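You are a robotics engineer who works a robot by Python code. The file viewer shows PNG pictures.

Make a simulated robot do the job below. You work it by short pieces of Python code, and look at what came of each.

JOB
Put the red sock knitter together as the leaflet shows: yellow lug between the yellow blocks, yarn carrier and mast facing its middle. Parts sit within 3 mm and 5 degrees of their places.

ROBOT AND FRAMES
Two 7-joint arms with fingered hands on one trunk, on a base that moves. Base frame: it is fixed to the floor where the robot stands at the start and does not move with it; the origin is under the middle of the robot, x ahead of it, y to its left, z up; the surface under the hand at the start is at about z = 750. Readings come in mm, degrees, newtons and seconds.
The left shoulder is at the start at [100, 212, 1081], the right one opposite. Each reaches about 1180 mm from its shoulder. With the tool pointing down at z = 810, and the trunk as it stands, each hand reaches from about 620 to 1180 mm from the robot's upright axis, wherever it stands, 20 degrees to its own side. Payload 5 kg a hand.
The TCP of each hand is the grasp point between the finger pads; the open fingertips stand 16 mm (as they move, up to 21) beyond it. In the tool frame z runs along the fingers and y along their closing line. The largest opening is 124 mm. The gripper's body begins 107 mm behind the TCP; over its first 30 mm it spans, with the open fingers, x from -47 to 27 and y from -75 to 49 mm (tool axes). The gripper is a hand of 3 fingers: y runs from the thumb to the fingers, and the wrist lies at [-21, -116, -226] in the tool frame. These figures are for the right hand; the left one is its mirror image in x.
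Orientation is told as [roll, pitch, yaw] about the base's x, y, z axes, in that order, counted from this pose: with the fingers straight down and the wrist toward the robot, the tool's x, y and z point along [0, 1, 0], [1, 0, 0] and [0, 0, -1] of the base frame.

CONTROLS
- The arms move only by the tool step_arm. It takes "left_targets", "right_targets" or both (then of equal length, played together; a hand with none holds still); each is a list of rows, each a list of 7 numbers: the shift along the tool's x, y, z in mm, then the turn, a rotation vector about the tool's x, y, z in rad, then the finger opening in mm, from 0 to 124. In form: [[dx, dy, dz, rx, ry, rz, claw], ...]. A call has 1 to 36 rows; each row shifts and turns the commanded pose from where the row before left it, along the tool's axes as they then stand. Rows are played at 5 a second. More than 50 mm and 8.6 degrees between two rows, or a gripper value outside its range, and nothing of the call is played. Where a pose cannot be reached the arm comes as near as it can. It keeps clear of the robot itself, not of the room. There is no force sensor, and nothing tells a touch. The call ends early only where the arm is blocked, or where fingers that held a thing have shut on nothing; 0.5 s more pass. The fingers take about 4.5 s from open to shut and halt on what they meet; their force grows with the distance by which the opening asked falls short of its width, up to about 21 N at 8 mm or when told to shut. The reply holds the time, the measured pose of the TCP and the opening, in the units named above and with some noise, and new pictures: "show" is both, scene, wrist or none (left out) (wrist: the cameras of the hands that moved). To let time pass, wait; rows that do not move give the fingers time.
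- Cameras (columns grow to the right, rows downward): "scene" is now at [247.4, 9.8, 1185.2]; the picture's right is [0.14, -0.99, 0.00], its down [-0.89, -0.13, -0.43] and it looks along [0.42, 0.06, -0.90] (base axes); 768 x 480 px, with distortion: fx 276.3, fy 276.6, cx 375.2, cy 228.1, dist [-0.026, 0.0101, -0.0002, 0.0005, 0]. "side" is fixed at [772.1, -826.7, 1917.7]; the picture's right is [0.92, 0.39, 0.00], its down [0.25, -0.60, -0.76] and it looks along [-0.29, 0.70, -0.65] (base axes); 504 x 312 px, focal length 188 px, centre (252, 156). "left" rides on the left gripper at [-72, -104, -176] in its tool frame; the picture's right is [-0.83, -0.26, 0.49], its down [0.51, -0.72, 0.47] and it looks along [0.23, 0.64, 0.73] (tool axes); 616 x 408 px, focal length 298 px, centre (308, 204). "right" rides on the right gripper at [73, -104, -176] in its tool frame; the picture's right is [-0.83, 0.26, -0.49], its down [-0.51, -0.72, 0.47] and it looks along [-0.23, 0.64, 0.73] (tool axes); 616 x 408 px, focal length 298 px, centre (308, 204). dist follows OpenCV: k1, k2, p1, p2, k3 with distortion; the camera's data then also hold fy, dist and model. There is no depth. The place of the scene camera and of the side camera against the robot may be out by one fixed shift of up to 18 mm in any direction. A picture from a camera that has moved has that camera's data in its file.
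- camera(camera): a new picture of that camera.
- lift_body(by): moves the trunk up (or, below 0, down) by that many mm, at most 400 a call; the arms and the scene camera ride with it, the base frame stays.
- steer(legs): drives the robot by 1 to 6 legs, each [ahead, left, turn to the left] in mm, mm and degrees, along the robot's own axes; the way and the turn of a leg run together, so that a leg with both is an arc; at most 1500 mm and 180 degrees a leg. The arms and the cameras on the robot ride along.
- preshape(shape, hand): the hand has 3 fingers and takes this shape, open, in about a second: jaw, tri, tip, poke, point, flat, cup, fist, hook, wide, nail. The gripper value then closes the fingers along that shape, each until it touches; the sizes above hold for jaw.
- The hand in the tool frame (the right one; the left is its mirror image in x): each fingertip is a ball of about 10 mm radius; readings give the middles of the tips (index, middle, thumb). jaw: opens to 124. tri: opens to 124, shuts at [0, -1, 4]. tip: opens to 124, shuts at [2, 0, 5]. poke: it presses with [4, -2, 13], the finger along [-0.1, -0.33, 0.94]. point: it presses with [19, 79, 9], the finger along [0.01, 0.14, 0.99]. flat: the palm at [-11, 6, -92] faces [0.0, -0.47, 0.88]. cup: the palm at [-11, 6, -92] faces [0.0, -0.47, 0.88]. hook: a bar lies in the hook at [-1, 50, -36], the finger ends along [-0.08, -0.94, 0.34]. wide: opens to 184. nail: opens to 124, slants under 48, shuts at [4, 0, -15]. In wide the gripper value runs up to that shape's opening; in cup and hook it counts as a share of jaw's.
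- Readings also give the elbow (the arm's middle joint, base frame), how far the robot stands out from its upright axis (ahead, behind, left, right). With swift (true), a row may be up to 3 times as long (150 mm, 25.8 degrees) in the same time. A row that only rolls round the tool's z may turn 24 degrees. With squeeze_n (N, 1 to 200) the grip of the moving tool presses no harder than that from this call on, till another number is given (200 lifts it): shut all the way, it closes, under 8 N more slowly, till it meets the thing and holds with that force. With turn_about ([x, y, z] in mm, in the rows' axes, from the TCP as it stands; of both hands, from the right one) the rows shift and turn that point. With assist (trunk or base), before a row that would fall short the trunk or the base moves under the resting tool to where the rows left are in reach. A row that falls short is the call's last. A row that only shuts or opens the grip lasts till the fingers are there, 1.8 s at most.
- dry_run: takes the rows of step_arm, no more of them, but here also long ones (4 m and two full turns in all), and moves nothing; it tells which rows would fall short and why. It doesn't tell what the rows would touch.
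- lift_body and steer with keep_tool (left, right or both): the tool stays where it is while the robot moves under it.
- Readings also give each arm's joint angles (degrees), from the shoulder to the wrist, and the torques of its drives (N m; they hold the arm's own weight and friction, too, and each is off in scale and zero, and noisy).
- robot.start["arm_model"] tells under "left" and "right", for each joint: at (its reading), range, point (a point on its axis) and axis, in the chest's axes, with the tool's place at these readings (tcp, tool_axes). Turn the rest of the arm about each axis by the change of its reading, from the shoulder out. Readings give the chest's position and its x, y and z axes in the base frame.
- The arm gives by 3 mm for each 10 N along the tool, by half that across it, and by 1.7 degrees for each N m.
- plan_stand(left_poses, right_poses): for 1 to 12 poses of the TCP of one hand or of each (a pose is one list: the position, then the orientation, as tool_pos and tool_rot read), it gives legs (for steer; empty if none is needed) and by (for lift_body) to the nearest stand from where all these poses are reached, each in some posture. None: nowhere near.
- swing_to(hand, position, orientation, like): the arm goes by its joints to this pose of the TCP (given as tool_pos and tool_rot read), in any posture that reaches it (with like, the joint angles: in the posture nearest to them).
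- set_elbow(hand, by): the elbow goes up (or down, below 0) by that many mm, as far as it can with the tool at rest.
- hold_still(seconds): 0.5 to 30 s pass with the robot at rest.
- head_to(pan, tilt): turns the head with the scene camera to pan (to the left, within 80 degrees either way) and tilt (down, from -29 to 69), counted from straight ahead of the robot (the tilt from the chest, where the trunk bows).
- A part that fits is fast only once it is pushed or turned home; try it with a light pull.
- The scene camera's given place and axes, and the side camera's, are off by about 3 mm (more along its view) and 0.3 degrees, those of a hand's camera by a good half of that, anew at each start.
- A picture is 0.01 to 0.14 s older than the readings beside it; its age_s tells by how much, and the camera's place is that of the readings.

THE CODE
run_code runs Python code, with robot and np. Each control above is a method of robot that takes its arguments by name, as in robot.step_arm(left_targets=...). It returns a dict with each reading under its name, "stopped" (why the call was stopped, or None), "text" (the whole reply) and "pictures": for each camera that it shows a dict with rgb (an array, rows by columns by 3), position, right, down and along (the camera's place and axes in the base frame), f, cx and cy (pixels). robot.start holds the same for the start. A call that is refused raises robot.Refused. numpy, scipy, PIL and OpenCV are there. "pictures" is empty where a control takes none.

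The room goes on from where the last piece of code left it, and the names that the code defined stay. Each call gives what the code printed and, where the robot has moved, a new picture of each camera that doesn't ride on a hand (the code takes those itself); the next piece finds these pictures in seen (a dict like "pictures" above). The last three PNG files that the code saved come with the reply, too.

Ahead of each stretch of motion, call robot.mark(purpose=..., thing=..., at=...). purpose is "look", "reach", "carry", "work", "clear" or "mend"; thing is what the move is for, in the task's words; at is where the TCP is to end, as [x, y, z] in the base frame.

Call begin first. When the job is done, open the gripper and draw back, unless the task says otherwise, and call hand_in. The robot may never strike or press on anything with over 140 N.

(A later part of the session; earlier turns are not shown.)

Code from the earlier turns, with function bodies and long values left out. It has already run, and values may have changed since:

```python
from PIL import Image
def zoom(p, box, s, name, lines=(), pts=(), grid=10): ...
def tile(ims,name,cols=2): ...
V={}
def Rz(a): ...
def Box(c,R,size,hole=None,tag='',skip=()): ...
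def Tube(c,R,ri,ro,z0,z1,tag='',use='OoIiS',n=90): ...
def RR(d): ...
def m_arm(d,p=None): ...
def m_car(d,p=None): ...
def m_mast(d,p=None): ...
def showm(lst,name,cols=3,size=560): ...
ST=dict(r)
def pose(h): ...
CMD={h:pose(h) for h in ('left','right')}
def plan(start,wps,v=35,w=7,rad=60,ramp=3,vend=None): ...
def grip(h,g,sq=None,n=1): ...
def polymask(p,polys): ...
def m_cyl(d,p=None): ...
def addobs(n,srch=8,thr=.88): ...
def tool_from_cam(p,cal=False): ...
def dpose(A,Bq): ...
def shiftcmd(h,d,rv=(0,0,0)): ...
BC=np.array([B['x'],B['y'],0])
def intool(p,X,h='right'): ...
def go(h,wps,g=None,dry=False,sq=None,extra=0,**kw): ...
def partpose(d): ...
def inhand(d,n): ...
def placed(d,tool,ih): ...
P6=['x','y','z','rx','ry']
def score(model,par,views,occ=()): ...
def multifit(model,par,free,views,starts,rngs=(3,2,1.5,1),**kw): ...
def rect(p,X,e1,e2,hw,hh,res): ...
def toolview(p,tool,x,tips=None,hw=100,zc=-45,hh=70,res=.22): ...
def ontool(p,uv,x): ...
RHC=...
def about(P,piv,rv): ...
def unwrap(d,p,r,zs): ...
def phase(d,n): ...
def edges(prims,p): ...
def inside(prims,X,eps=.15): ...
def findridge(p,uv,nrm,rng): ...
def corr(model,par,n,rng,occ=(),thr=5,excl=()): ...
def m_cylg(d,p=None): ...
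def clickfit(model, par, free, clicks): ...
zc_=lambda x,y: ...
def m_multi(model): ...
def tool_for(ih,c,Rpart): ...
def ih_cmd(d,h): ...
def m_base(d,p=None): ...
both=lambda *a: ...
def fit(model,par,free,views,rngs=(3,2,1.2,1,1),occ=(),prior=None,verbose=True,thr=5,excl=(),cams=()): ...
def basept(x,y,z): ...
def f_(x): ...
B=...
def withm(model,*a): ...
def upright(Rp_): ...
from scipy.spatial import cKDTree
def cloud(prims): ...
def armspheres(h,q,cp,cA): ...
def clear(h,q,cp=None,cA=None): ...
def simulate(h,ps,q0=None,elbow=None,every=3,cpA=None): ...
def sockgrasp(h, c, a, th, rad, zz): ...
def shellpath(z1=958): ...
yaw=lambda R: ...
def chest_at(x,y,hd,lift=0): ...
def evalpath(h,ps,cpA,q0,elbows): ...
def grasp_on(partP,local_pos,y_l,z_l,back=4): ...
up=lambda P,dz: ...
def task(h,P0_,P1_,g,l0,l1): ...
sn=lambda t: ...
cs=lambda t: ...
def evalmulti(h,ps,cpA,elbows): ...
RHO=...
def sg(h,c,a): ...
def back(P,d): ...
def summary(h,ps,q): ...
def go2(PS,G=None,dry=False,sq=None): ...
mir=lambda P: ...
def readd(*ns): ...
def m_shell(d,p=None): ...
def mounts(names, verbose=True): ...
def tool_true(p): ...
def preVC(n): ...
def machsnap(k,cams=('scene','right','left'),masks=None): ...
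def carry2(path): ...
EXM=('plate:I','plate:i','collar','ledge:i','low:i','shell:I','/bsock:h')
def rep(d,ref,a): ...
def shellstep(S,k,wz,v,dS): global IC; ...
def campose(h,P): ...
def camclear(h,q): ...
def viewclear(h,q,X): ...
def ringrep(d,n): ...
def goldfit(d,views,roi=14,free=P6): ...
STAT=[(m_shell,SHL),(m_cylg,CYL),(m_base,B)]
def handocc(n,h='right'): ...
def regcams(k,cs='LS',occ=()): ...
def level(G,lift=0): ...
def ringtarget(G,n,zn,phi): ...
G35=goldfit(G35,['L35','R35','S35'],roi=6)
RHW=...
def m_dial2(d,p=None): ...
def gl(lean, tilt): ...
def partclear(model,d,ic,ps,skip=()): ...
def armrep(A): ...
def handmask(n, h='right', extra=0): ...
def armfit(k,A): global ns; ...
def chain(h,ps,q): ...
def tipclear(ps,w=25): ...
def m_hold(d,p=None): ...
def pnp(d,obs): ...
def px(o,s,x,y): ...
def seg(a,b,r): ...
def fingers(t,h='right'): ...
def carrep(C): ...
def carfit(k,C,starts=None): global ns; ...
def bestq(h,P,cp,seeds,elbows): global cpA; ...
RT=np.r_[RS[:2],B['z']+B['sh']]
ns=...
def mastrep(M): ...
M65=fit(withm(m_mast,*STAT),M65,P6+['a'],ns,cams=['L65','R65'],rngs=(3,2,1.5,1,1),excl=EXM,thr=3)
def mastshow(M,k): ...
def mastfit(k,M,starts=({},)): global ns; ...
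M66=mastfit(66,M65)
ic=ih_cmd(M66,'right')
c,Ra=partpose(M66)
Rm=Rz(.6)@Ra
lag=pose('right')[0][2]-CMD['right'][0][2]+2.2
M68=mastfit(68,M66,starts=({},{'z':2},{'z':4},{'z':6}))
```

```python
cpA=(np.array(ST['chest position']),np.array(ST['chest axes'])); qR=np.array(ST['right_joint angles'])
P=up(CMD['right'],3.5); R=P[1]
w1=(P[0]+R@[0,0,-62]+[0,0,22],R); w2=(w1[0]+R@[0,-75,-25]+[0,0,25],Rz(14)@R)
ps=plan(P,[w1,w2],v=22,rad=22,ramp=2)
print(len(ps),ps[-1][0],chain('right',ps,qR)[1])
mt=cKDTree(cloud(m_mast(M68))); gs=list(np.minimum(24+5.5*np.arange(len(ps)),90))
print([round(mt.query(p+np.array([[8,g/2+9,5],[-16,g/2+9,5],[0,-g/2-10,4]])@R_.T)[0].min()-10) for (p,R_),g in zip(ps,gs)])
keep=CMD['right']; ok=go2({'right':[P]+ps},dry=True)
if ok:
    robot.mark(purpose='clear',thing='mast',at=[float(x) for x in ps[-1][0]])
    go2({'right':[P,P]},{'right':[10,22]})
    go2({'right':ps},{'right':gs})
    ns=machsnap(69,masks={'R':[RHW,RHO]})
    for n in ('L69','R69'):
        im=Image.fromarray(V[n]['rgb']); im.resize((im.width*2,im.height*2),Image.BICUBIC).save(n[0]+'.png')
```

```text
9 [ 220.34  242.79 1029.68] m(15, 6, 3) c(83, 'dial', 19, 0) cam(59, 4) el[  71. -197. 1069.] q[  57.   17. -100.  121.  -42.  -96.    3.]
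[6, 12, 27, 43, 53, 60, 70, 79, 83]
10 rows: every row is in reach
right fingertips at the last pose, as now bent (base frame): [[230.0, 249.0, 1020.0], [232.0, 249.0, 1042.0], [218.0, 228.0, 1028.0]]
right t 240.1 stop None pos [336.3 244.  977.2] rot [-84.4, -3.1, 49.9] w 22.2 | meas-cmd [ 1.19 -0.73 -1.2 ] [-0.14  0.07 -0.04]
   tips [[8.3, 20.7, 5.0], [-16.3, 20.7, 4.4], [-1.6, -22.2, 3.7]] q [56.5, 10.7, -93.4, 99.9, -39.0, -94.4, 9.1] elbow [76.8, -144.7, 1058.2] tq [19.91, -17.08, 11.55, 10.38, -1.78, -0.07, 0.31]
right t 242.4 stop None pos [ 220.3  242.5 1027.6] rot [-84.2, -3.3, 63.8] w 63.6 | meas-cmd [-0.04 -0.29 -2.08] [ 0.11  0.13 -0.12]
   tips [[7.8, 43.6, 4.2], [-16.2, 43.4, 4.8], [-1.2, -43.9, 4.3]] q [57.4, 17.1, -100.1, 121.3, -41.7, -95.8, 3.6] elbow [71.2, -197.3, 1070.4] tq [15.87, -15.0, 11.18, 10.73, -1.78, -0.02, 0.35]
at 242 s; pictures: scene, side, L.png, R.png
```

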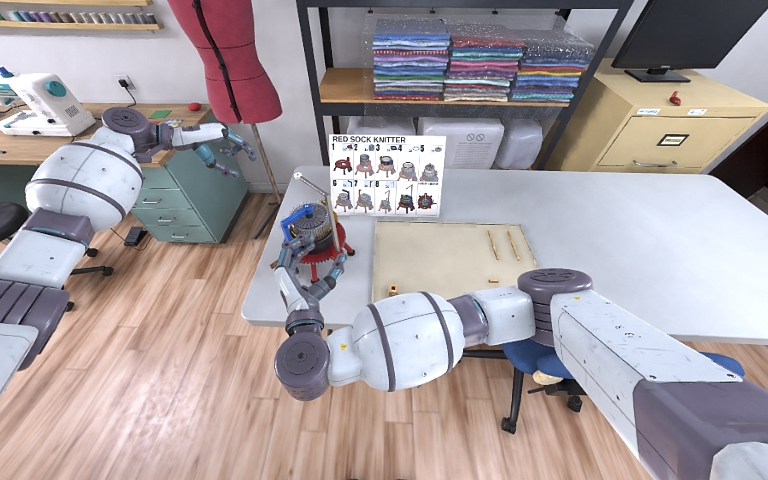

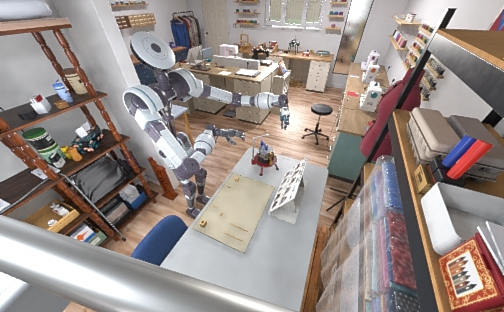

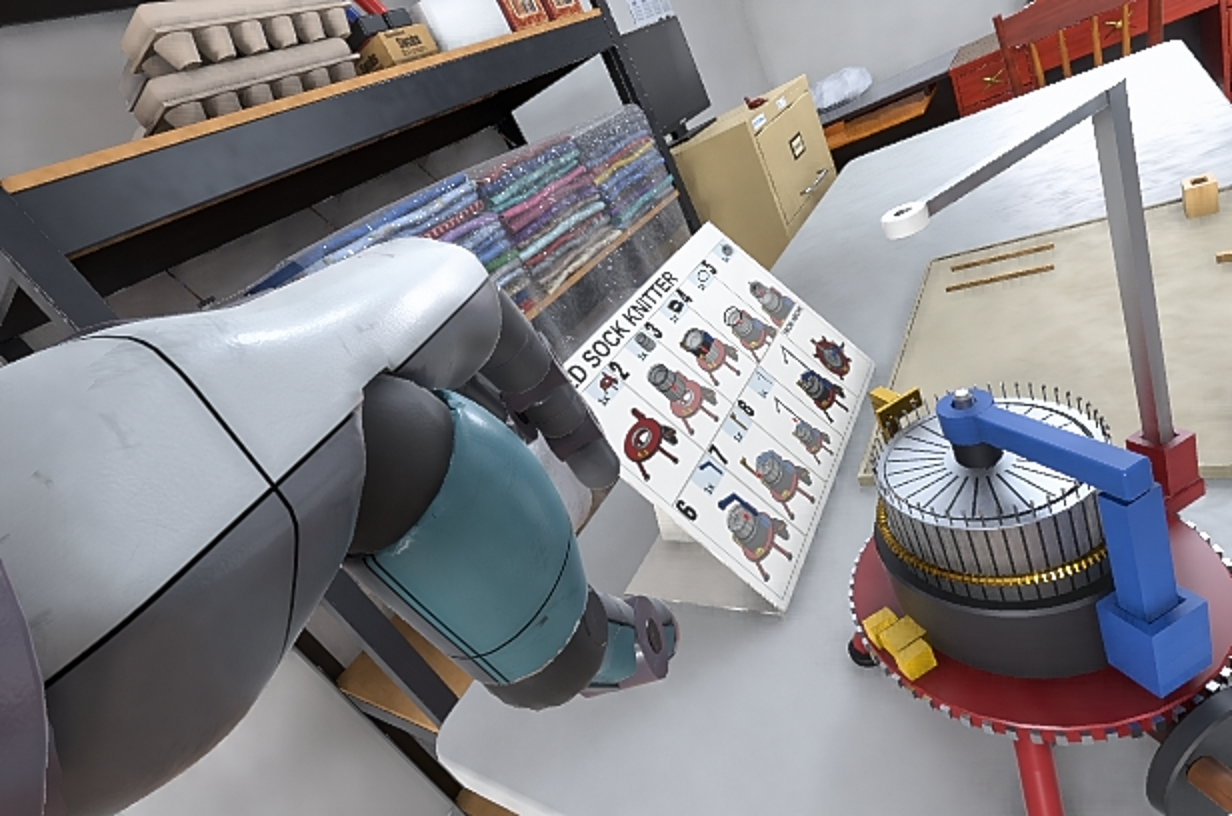

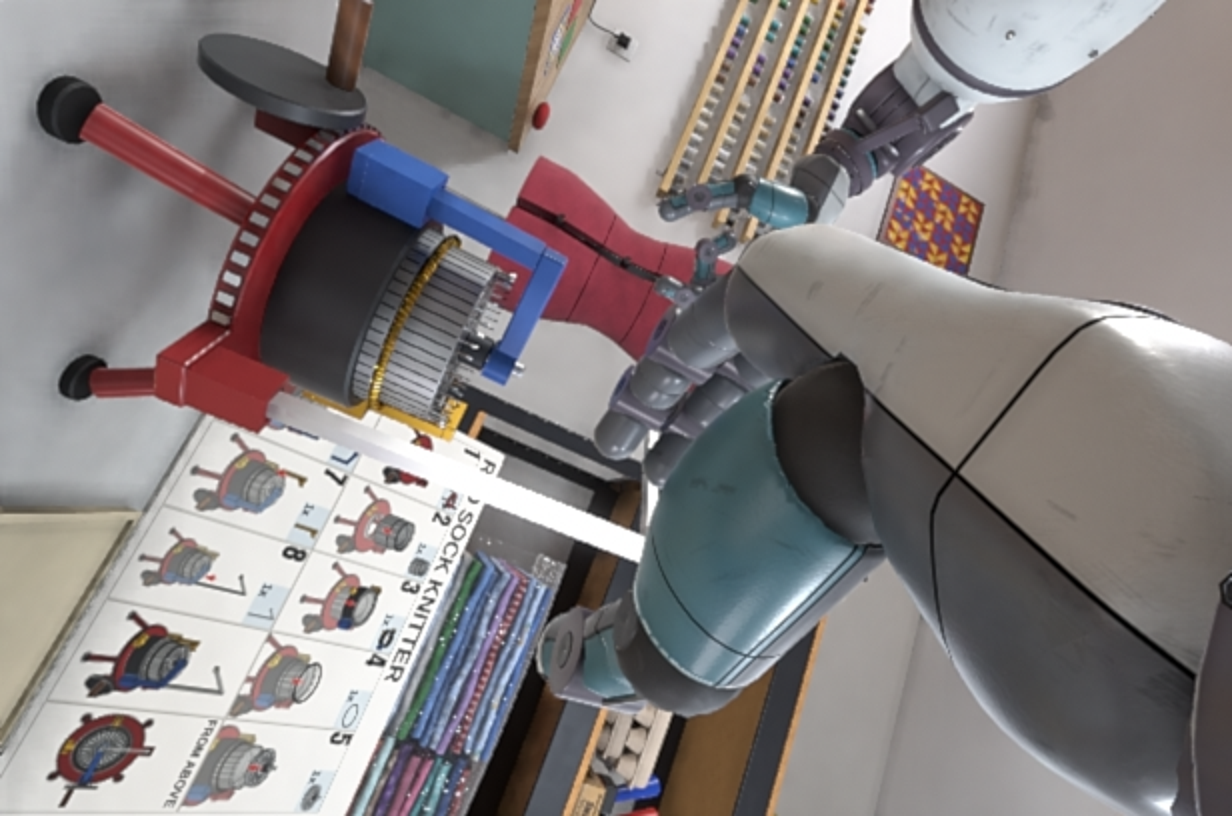

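```python
def m_mast2(d,p=None):
    R,c=RR(d)
    return [Box(c+R@[0,0,d['L']/2],R,[d['w'],d['w'],d['L']],tag='post')|{'ns':(3,3,60)},
            Box(c+R@[(d['e']-8+4)/2,0,d['L']-d['az']],R,[d['e']-8-4,d['aw'],d['ah']],tag='arm',skip=('x-','x+'))|{'ns':(25,3,3)},
            Tube(c+R@[d['e'],0,d['L']-d['ez']],R,4,d['re'],-d['eh']/2,d['eh']/2,'eye','OoS',n=20)|{'nS':3}]
Mb=fit(withm(m_mast2,*STAT),dict(M65,ah=7.5,az=4,aw=6),P6+['a','az','ah','aw','ez','eh'],['S65','R65','L65'],rngs=(2,1.5,1,1),excl=EXM,thr=3)
handmask('S69',extra=4); regcams(69,'LRS',occ=m_mast(M68))
d=dict(Mb); d.update({k:M68[k] for k in P6+['a','R0']}); d['z']=840.5
M69=multifit(withm(m_mast2,*STAT),d,P6+['a'],ns,[{},{'z':2},{'z':-2},{'rx':-.8,'ry':.8},{'rx':-.8,'ry':.8,'a':-1.5}],rngs=(4,3,2,1.5,1),excl=EXM,thr=3); print('mast',end=' '); mastrep(M69)
ALL=STAT+[(m_mast2,M69)]; FIN=[]
for i,(m,e) in enumerate(STAT):
    rest=[x for j,x in enumerate(ALL) if j!=i]
    fr=['x','y','z','a'] if m.__name__.startswith('m_base') else P6+(['a'] if m in (m_arm,m_car) or i==0 else [])
    f=fit(withm(m,*rest),e,fr,ns,rngs=(1.5,1),excl=EXM,thr=3,verbose=False); FIN.append((m,f)); print(m.__name__,end=' ')
    if m is m_arm: armrep(f)
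    elif m is m_car: carrep(f)
    else: rep(f,BC,B['a'])
print('ring',end=' '); rep(goldfit(G35,['L69','R61','R66'],roi=5),BC,0)
showm([(both(*FIN,(m_mast2,M69)),{},ns,{})],'a.png',size=650)
tile([Image.fromarray(V['R66']['rgb']).crop((0,150,300,400)).resize((1020,850),Image.BICUBIC).rotate(110,Image.BICUBIC),zoom(V['L69'],(410,175,616,385),4,None,grid=0)],'b.png',1)
```

```text
x=336.24(0.05), y=238.94(0.05), z=889.84(0.10), rx=-1.93(0.02), ry=-0.10(0.02), a=-0.08(0.09), az=3.75(0.11), ah=7.53(0.09), aw=7.85(0.20), ez=3.56(0.13), eh=9.55(0.15)
   S65:497/0.24 R65:812/0.31 L65:967/0.22 
   L69:749/0.25 R69:669/0.37 S69:496/0.23 L69[-0.07  0.09 -0.01 -0.91 -0.81  0.11] R69[ 0.03 -0.02  0.03  0.67  2.23  0.93] S69[ 0.   -0.01  0.01 -0.01 -0.1  -0.28]
x=338.38(0.06), y=240.30(0.09), z=840.55(0.08), rx=-1.14(0.03), ry=1.20(0.02), a=0.43(0.08)
   S69:775/0.19 R69:783/0.34 L69:1006/0.22 
mast foot-socket [ -0.37  -0.44 -33.94] eye-middle [3.88 3.57] off -0.37 -0.44 z 840.55 axis [0.89 1.07] yaw err -0.12
m_shell off 0.13 0.94 z 840.95 axis [-0.27 -0.3 ] yaw err 0.07
m_cylg off -0.04 -0.14 z 840.18 axis [-0.03  0.44] yaw err -47.30
m_base off -0.05 0.06 z 840.26 axis [0. 0.] yaw err 0.07
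m_dial2 off 0.71 -0.06 z 937.29 axis [-0.27  0.26] yaw err -47.30
m_arm foot-socket (shell axes) [  1.2    1.06 -33.58] eye-pin [  0.51  -0.54 -22.45]
off 1.26 -1.41 z 974.76 axis [ 0.59 -1.47] yaw err 0.30
m_car foot-socket [ -0.48  -0.04 -33.51] off -1.21 1.71 z 955.48 axis [-0.43  1.01] yaw err 0.28
ring off 0.01 -0.77 z 903.71 axis [ 1.02 -0.19] yaw err 0.00
at 242 s; pictures: a.png, b.png
```

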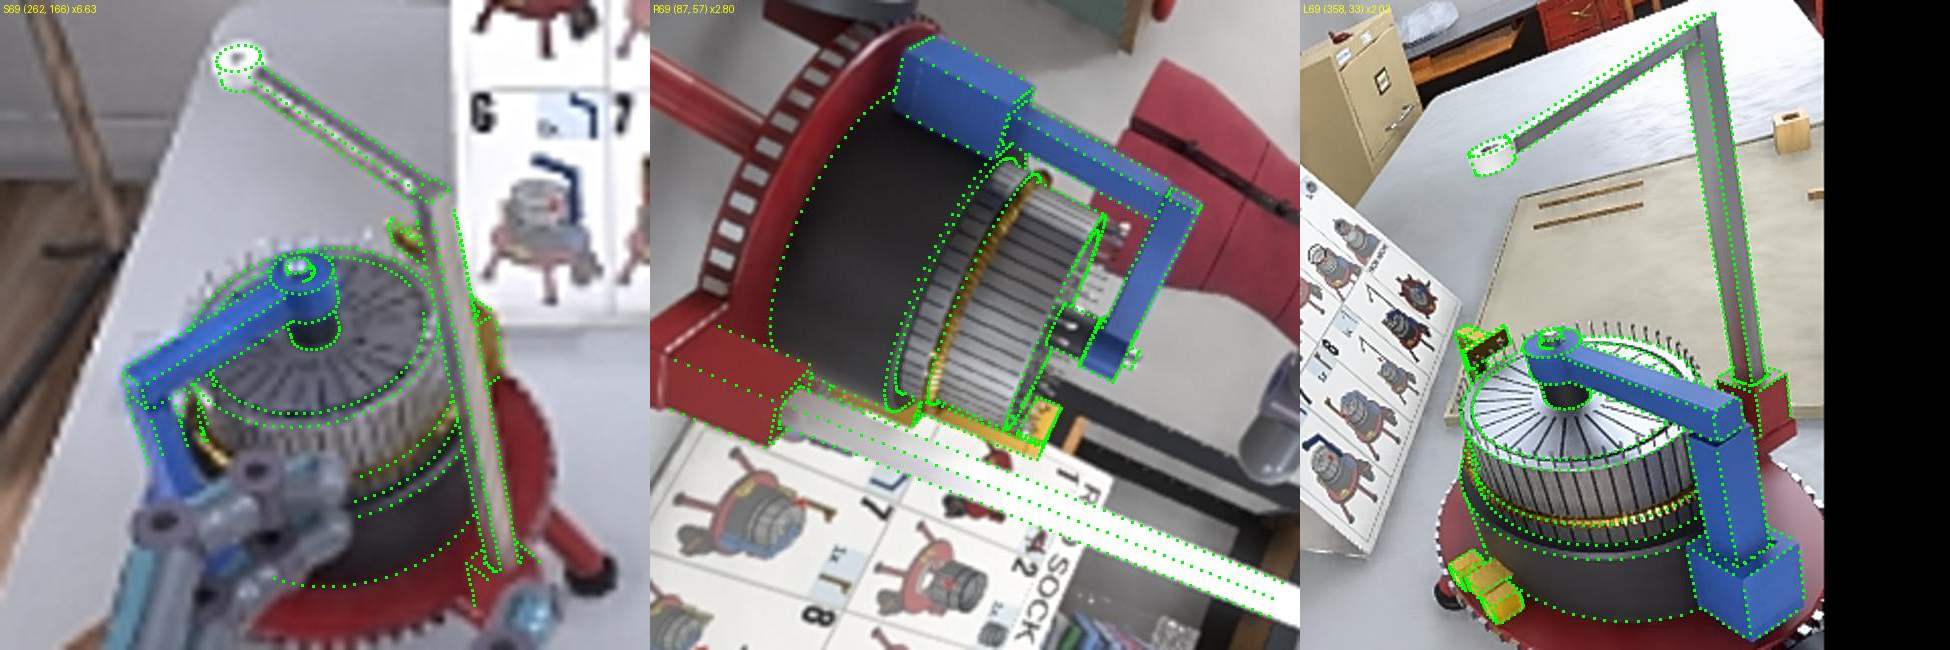

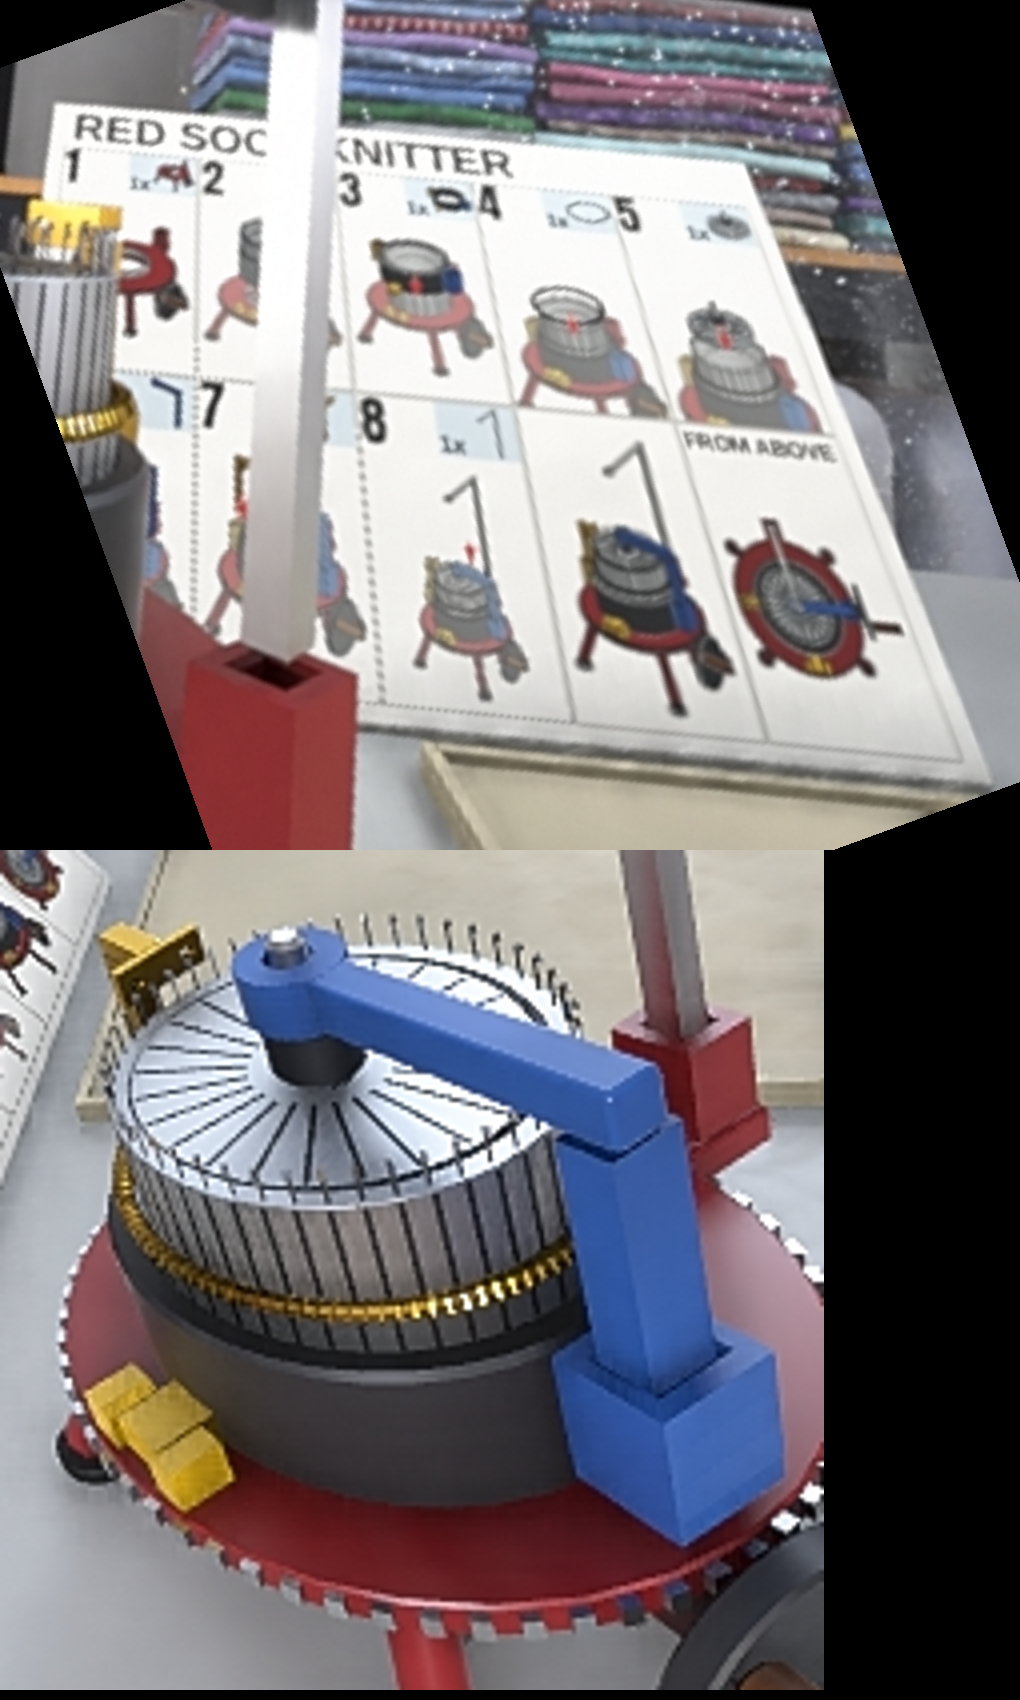

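Request:
hand_in()

```text
Handed in.
```

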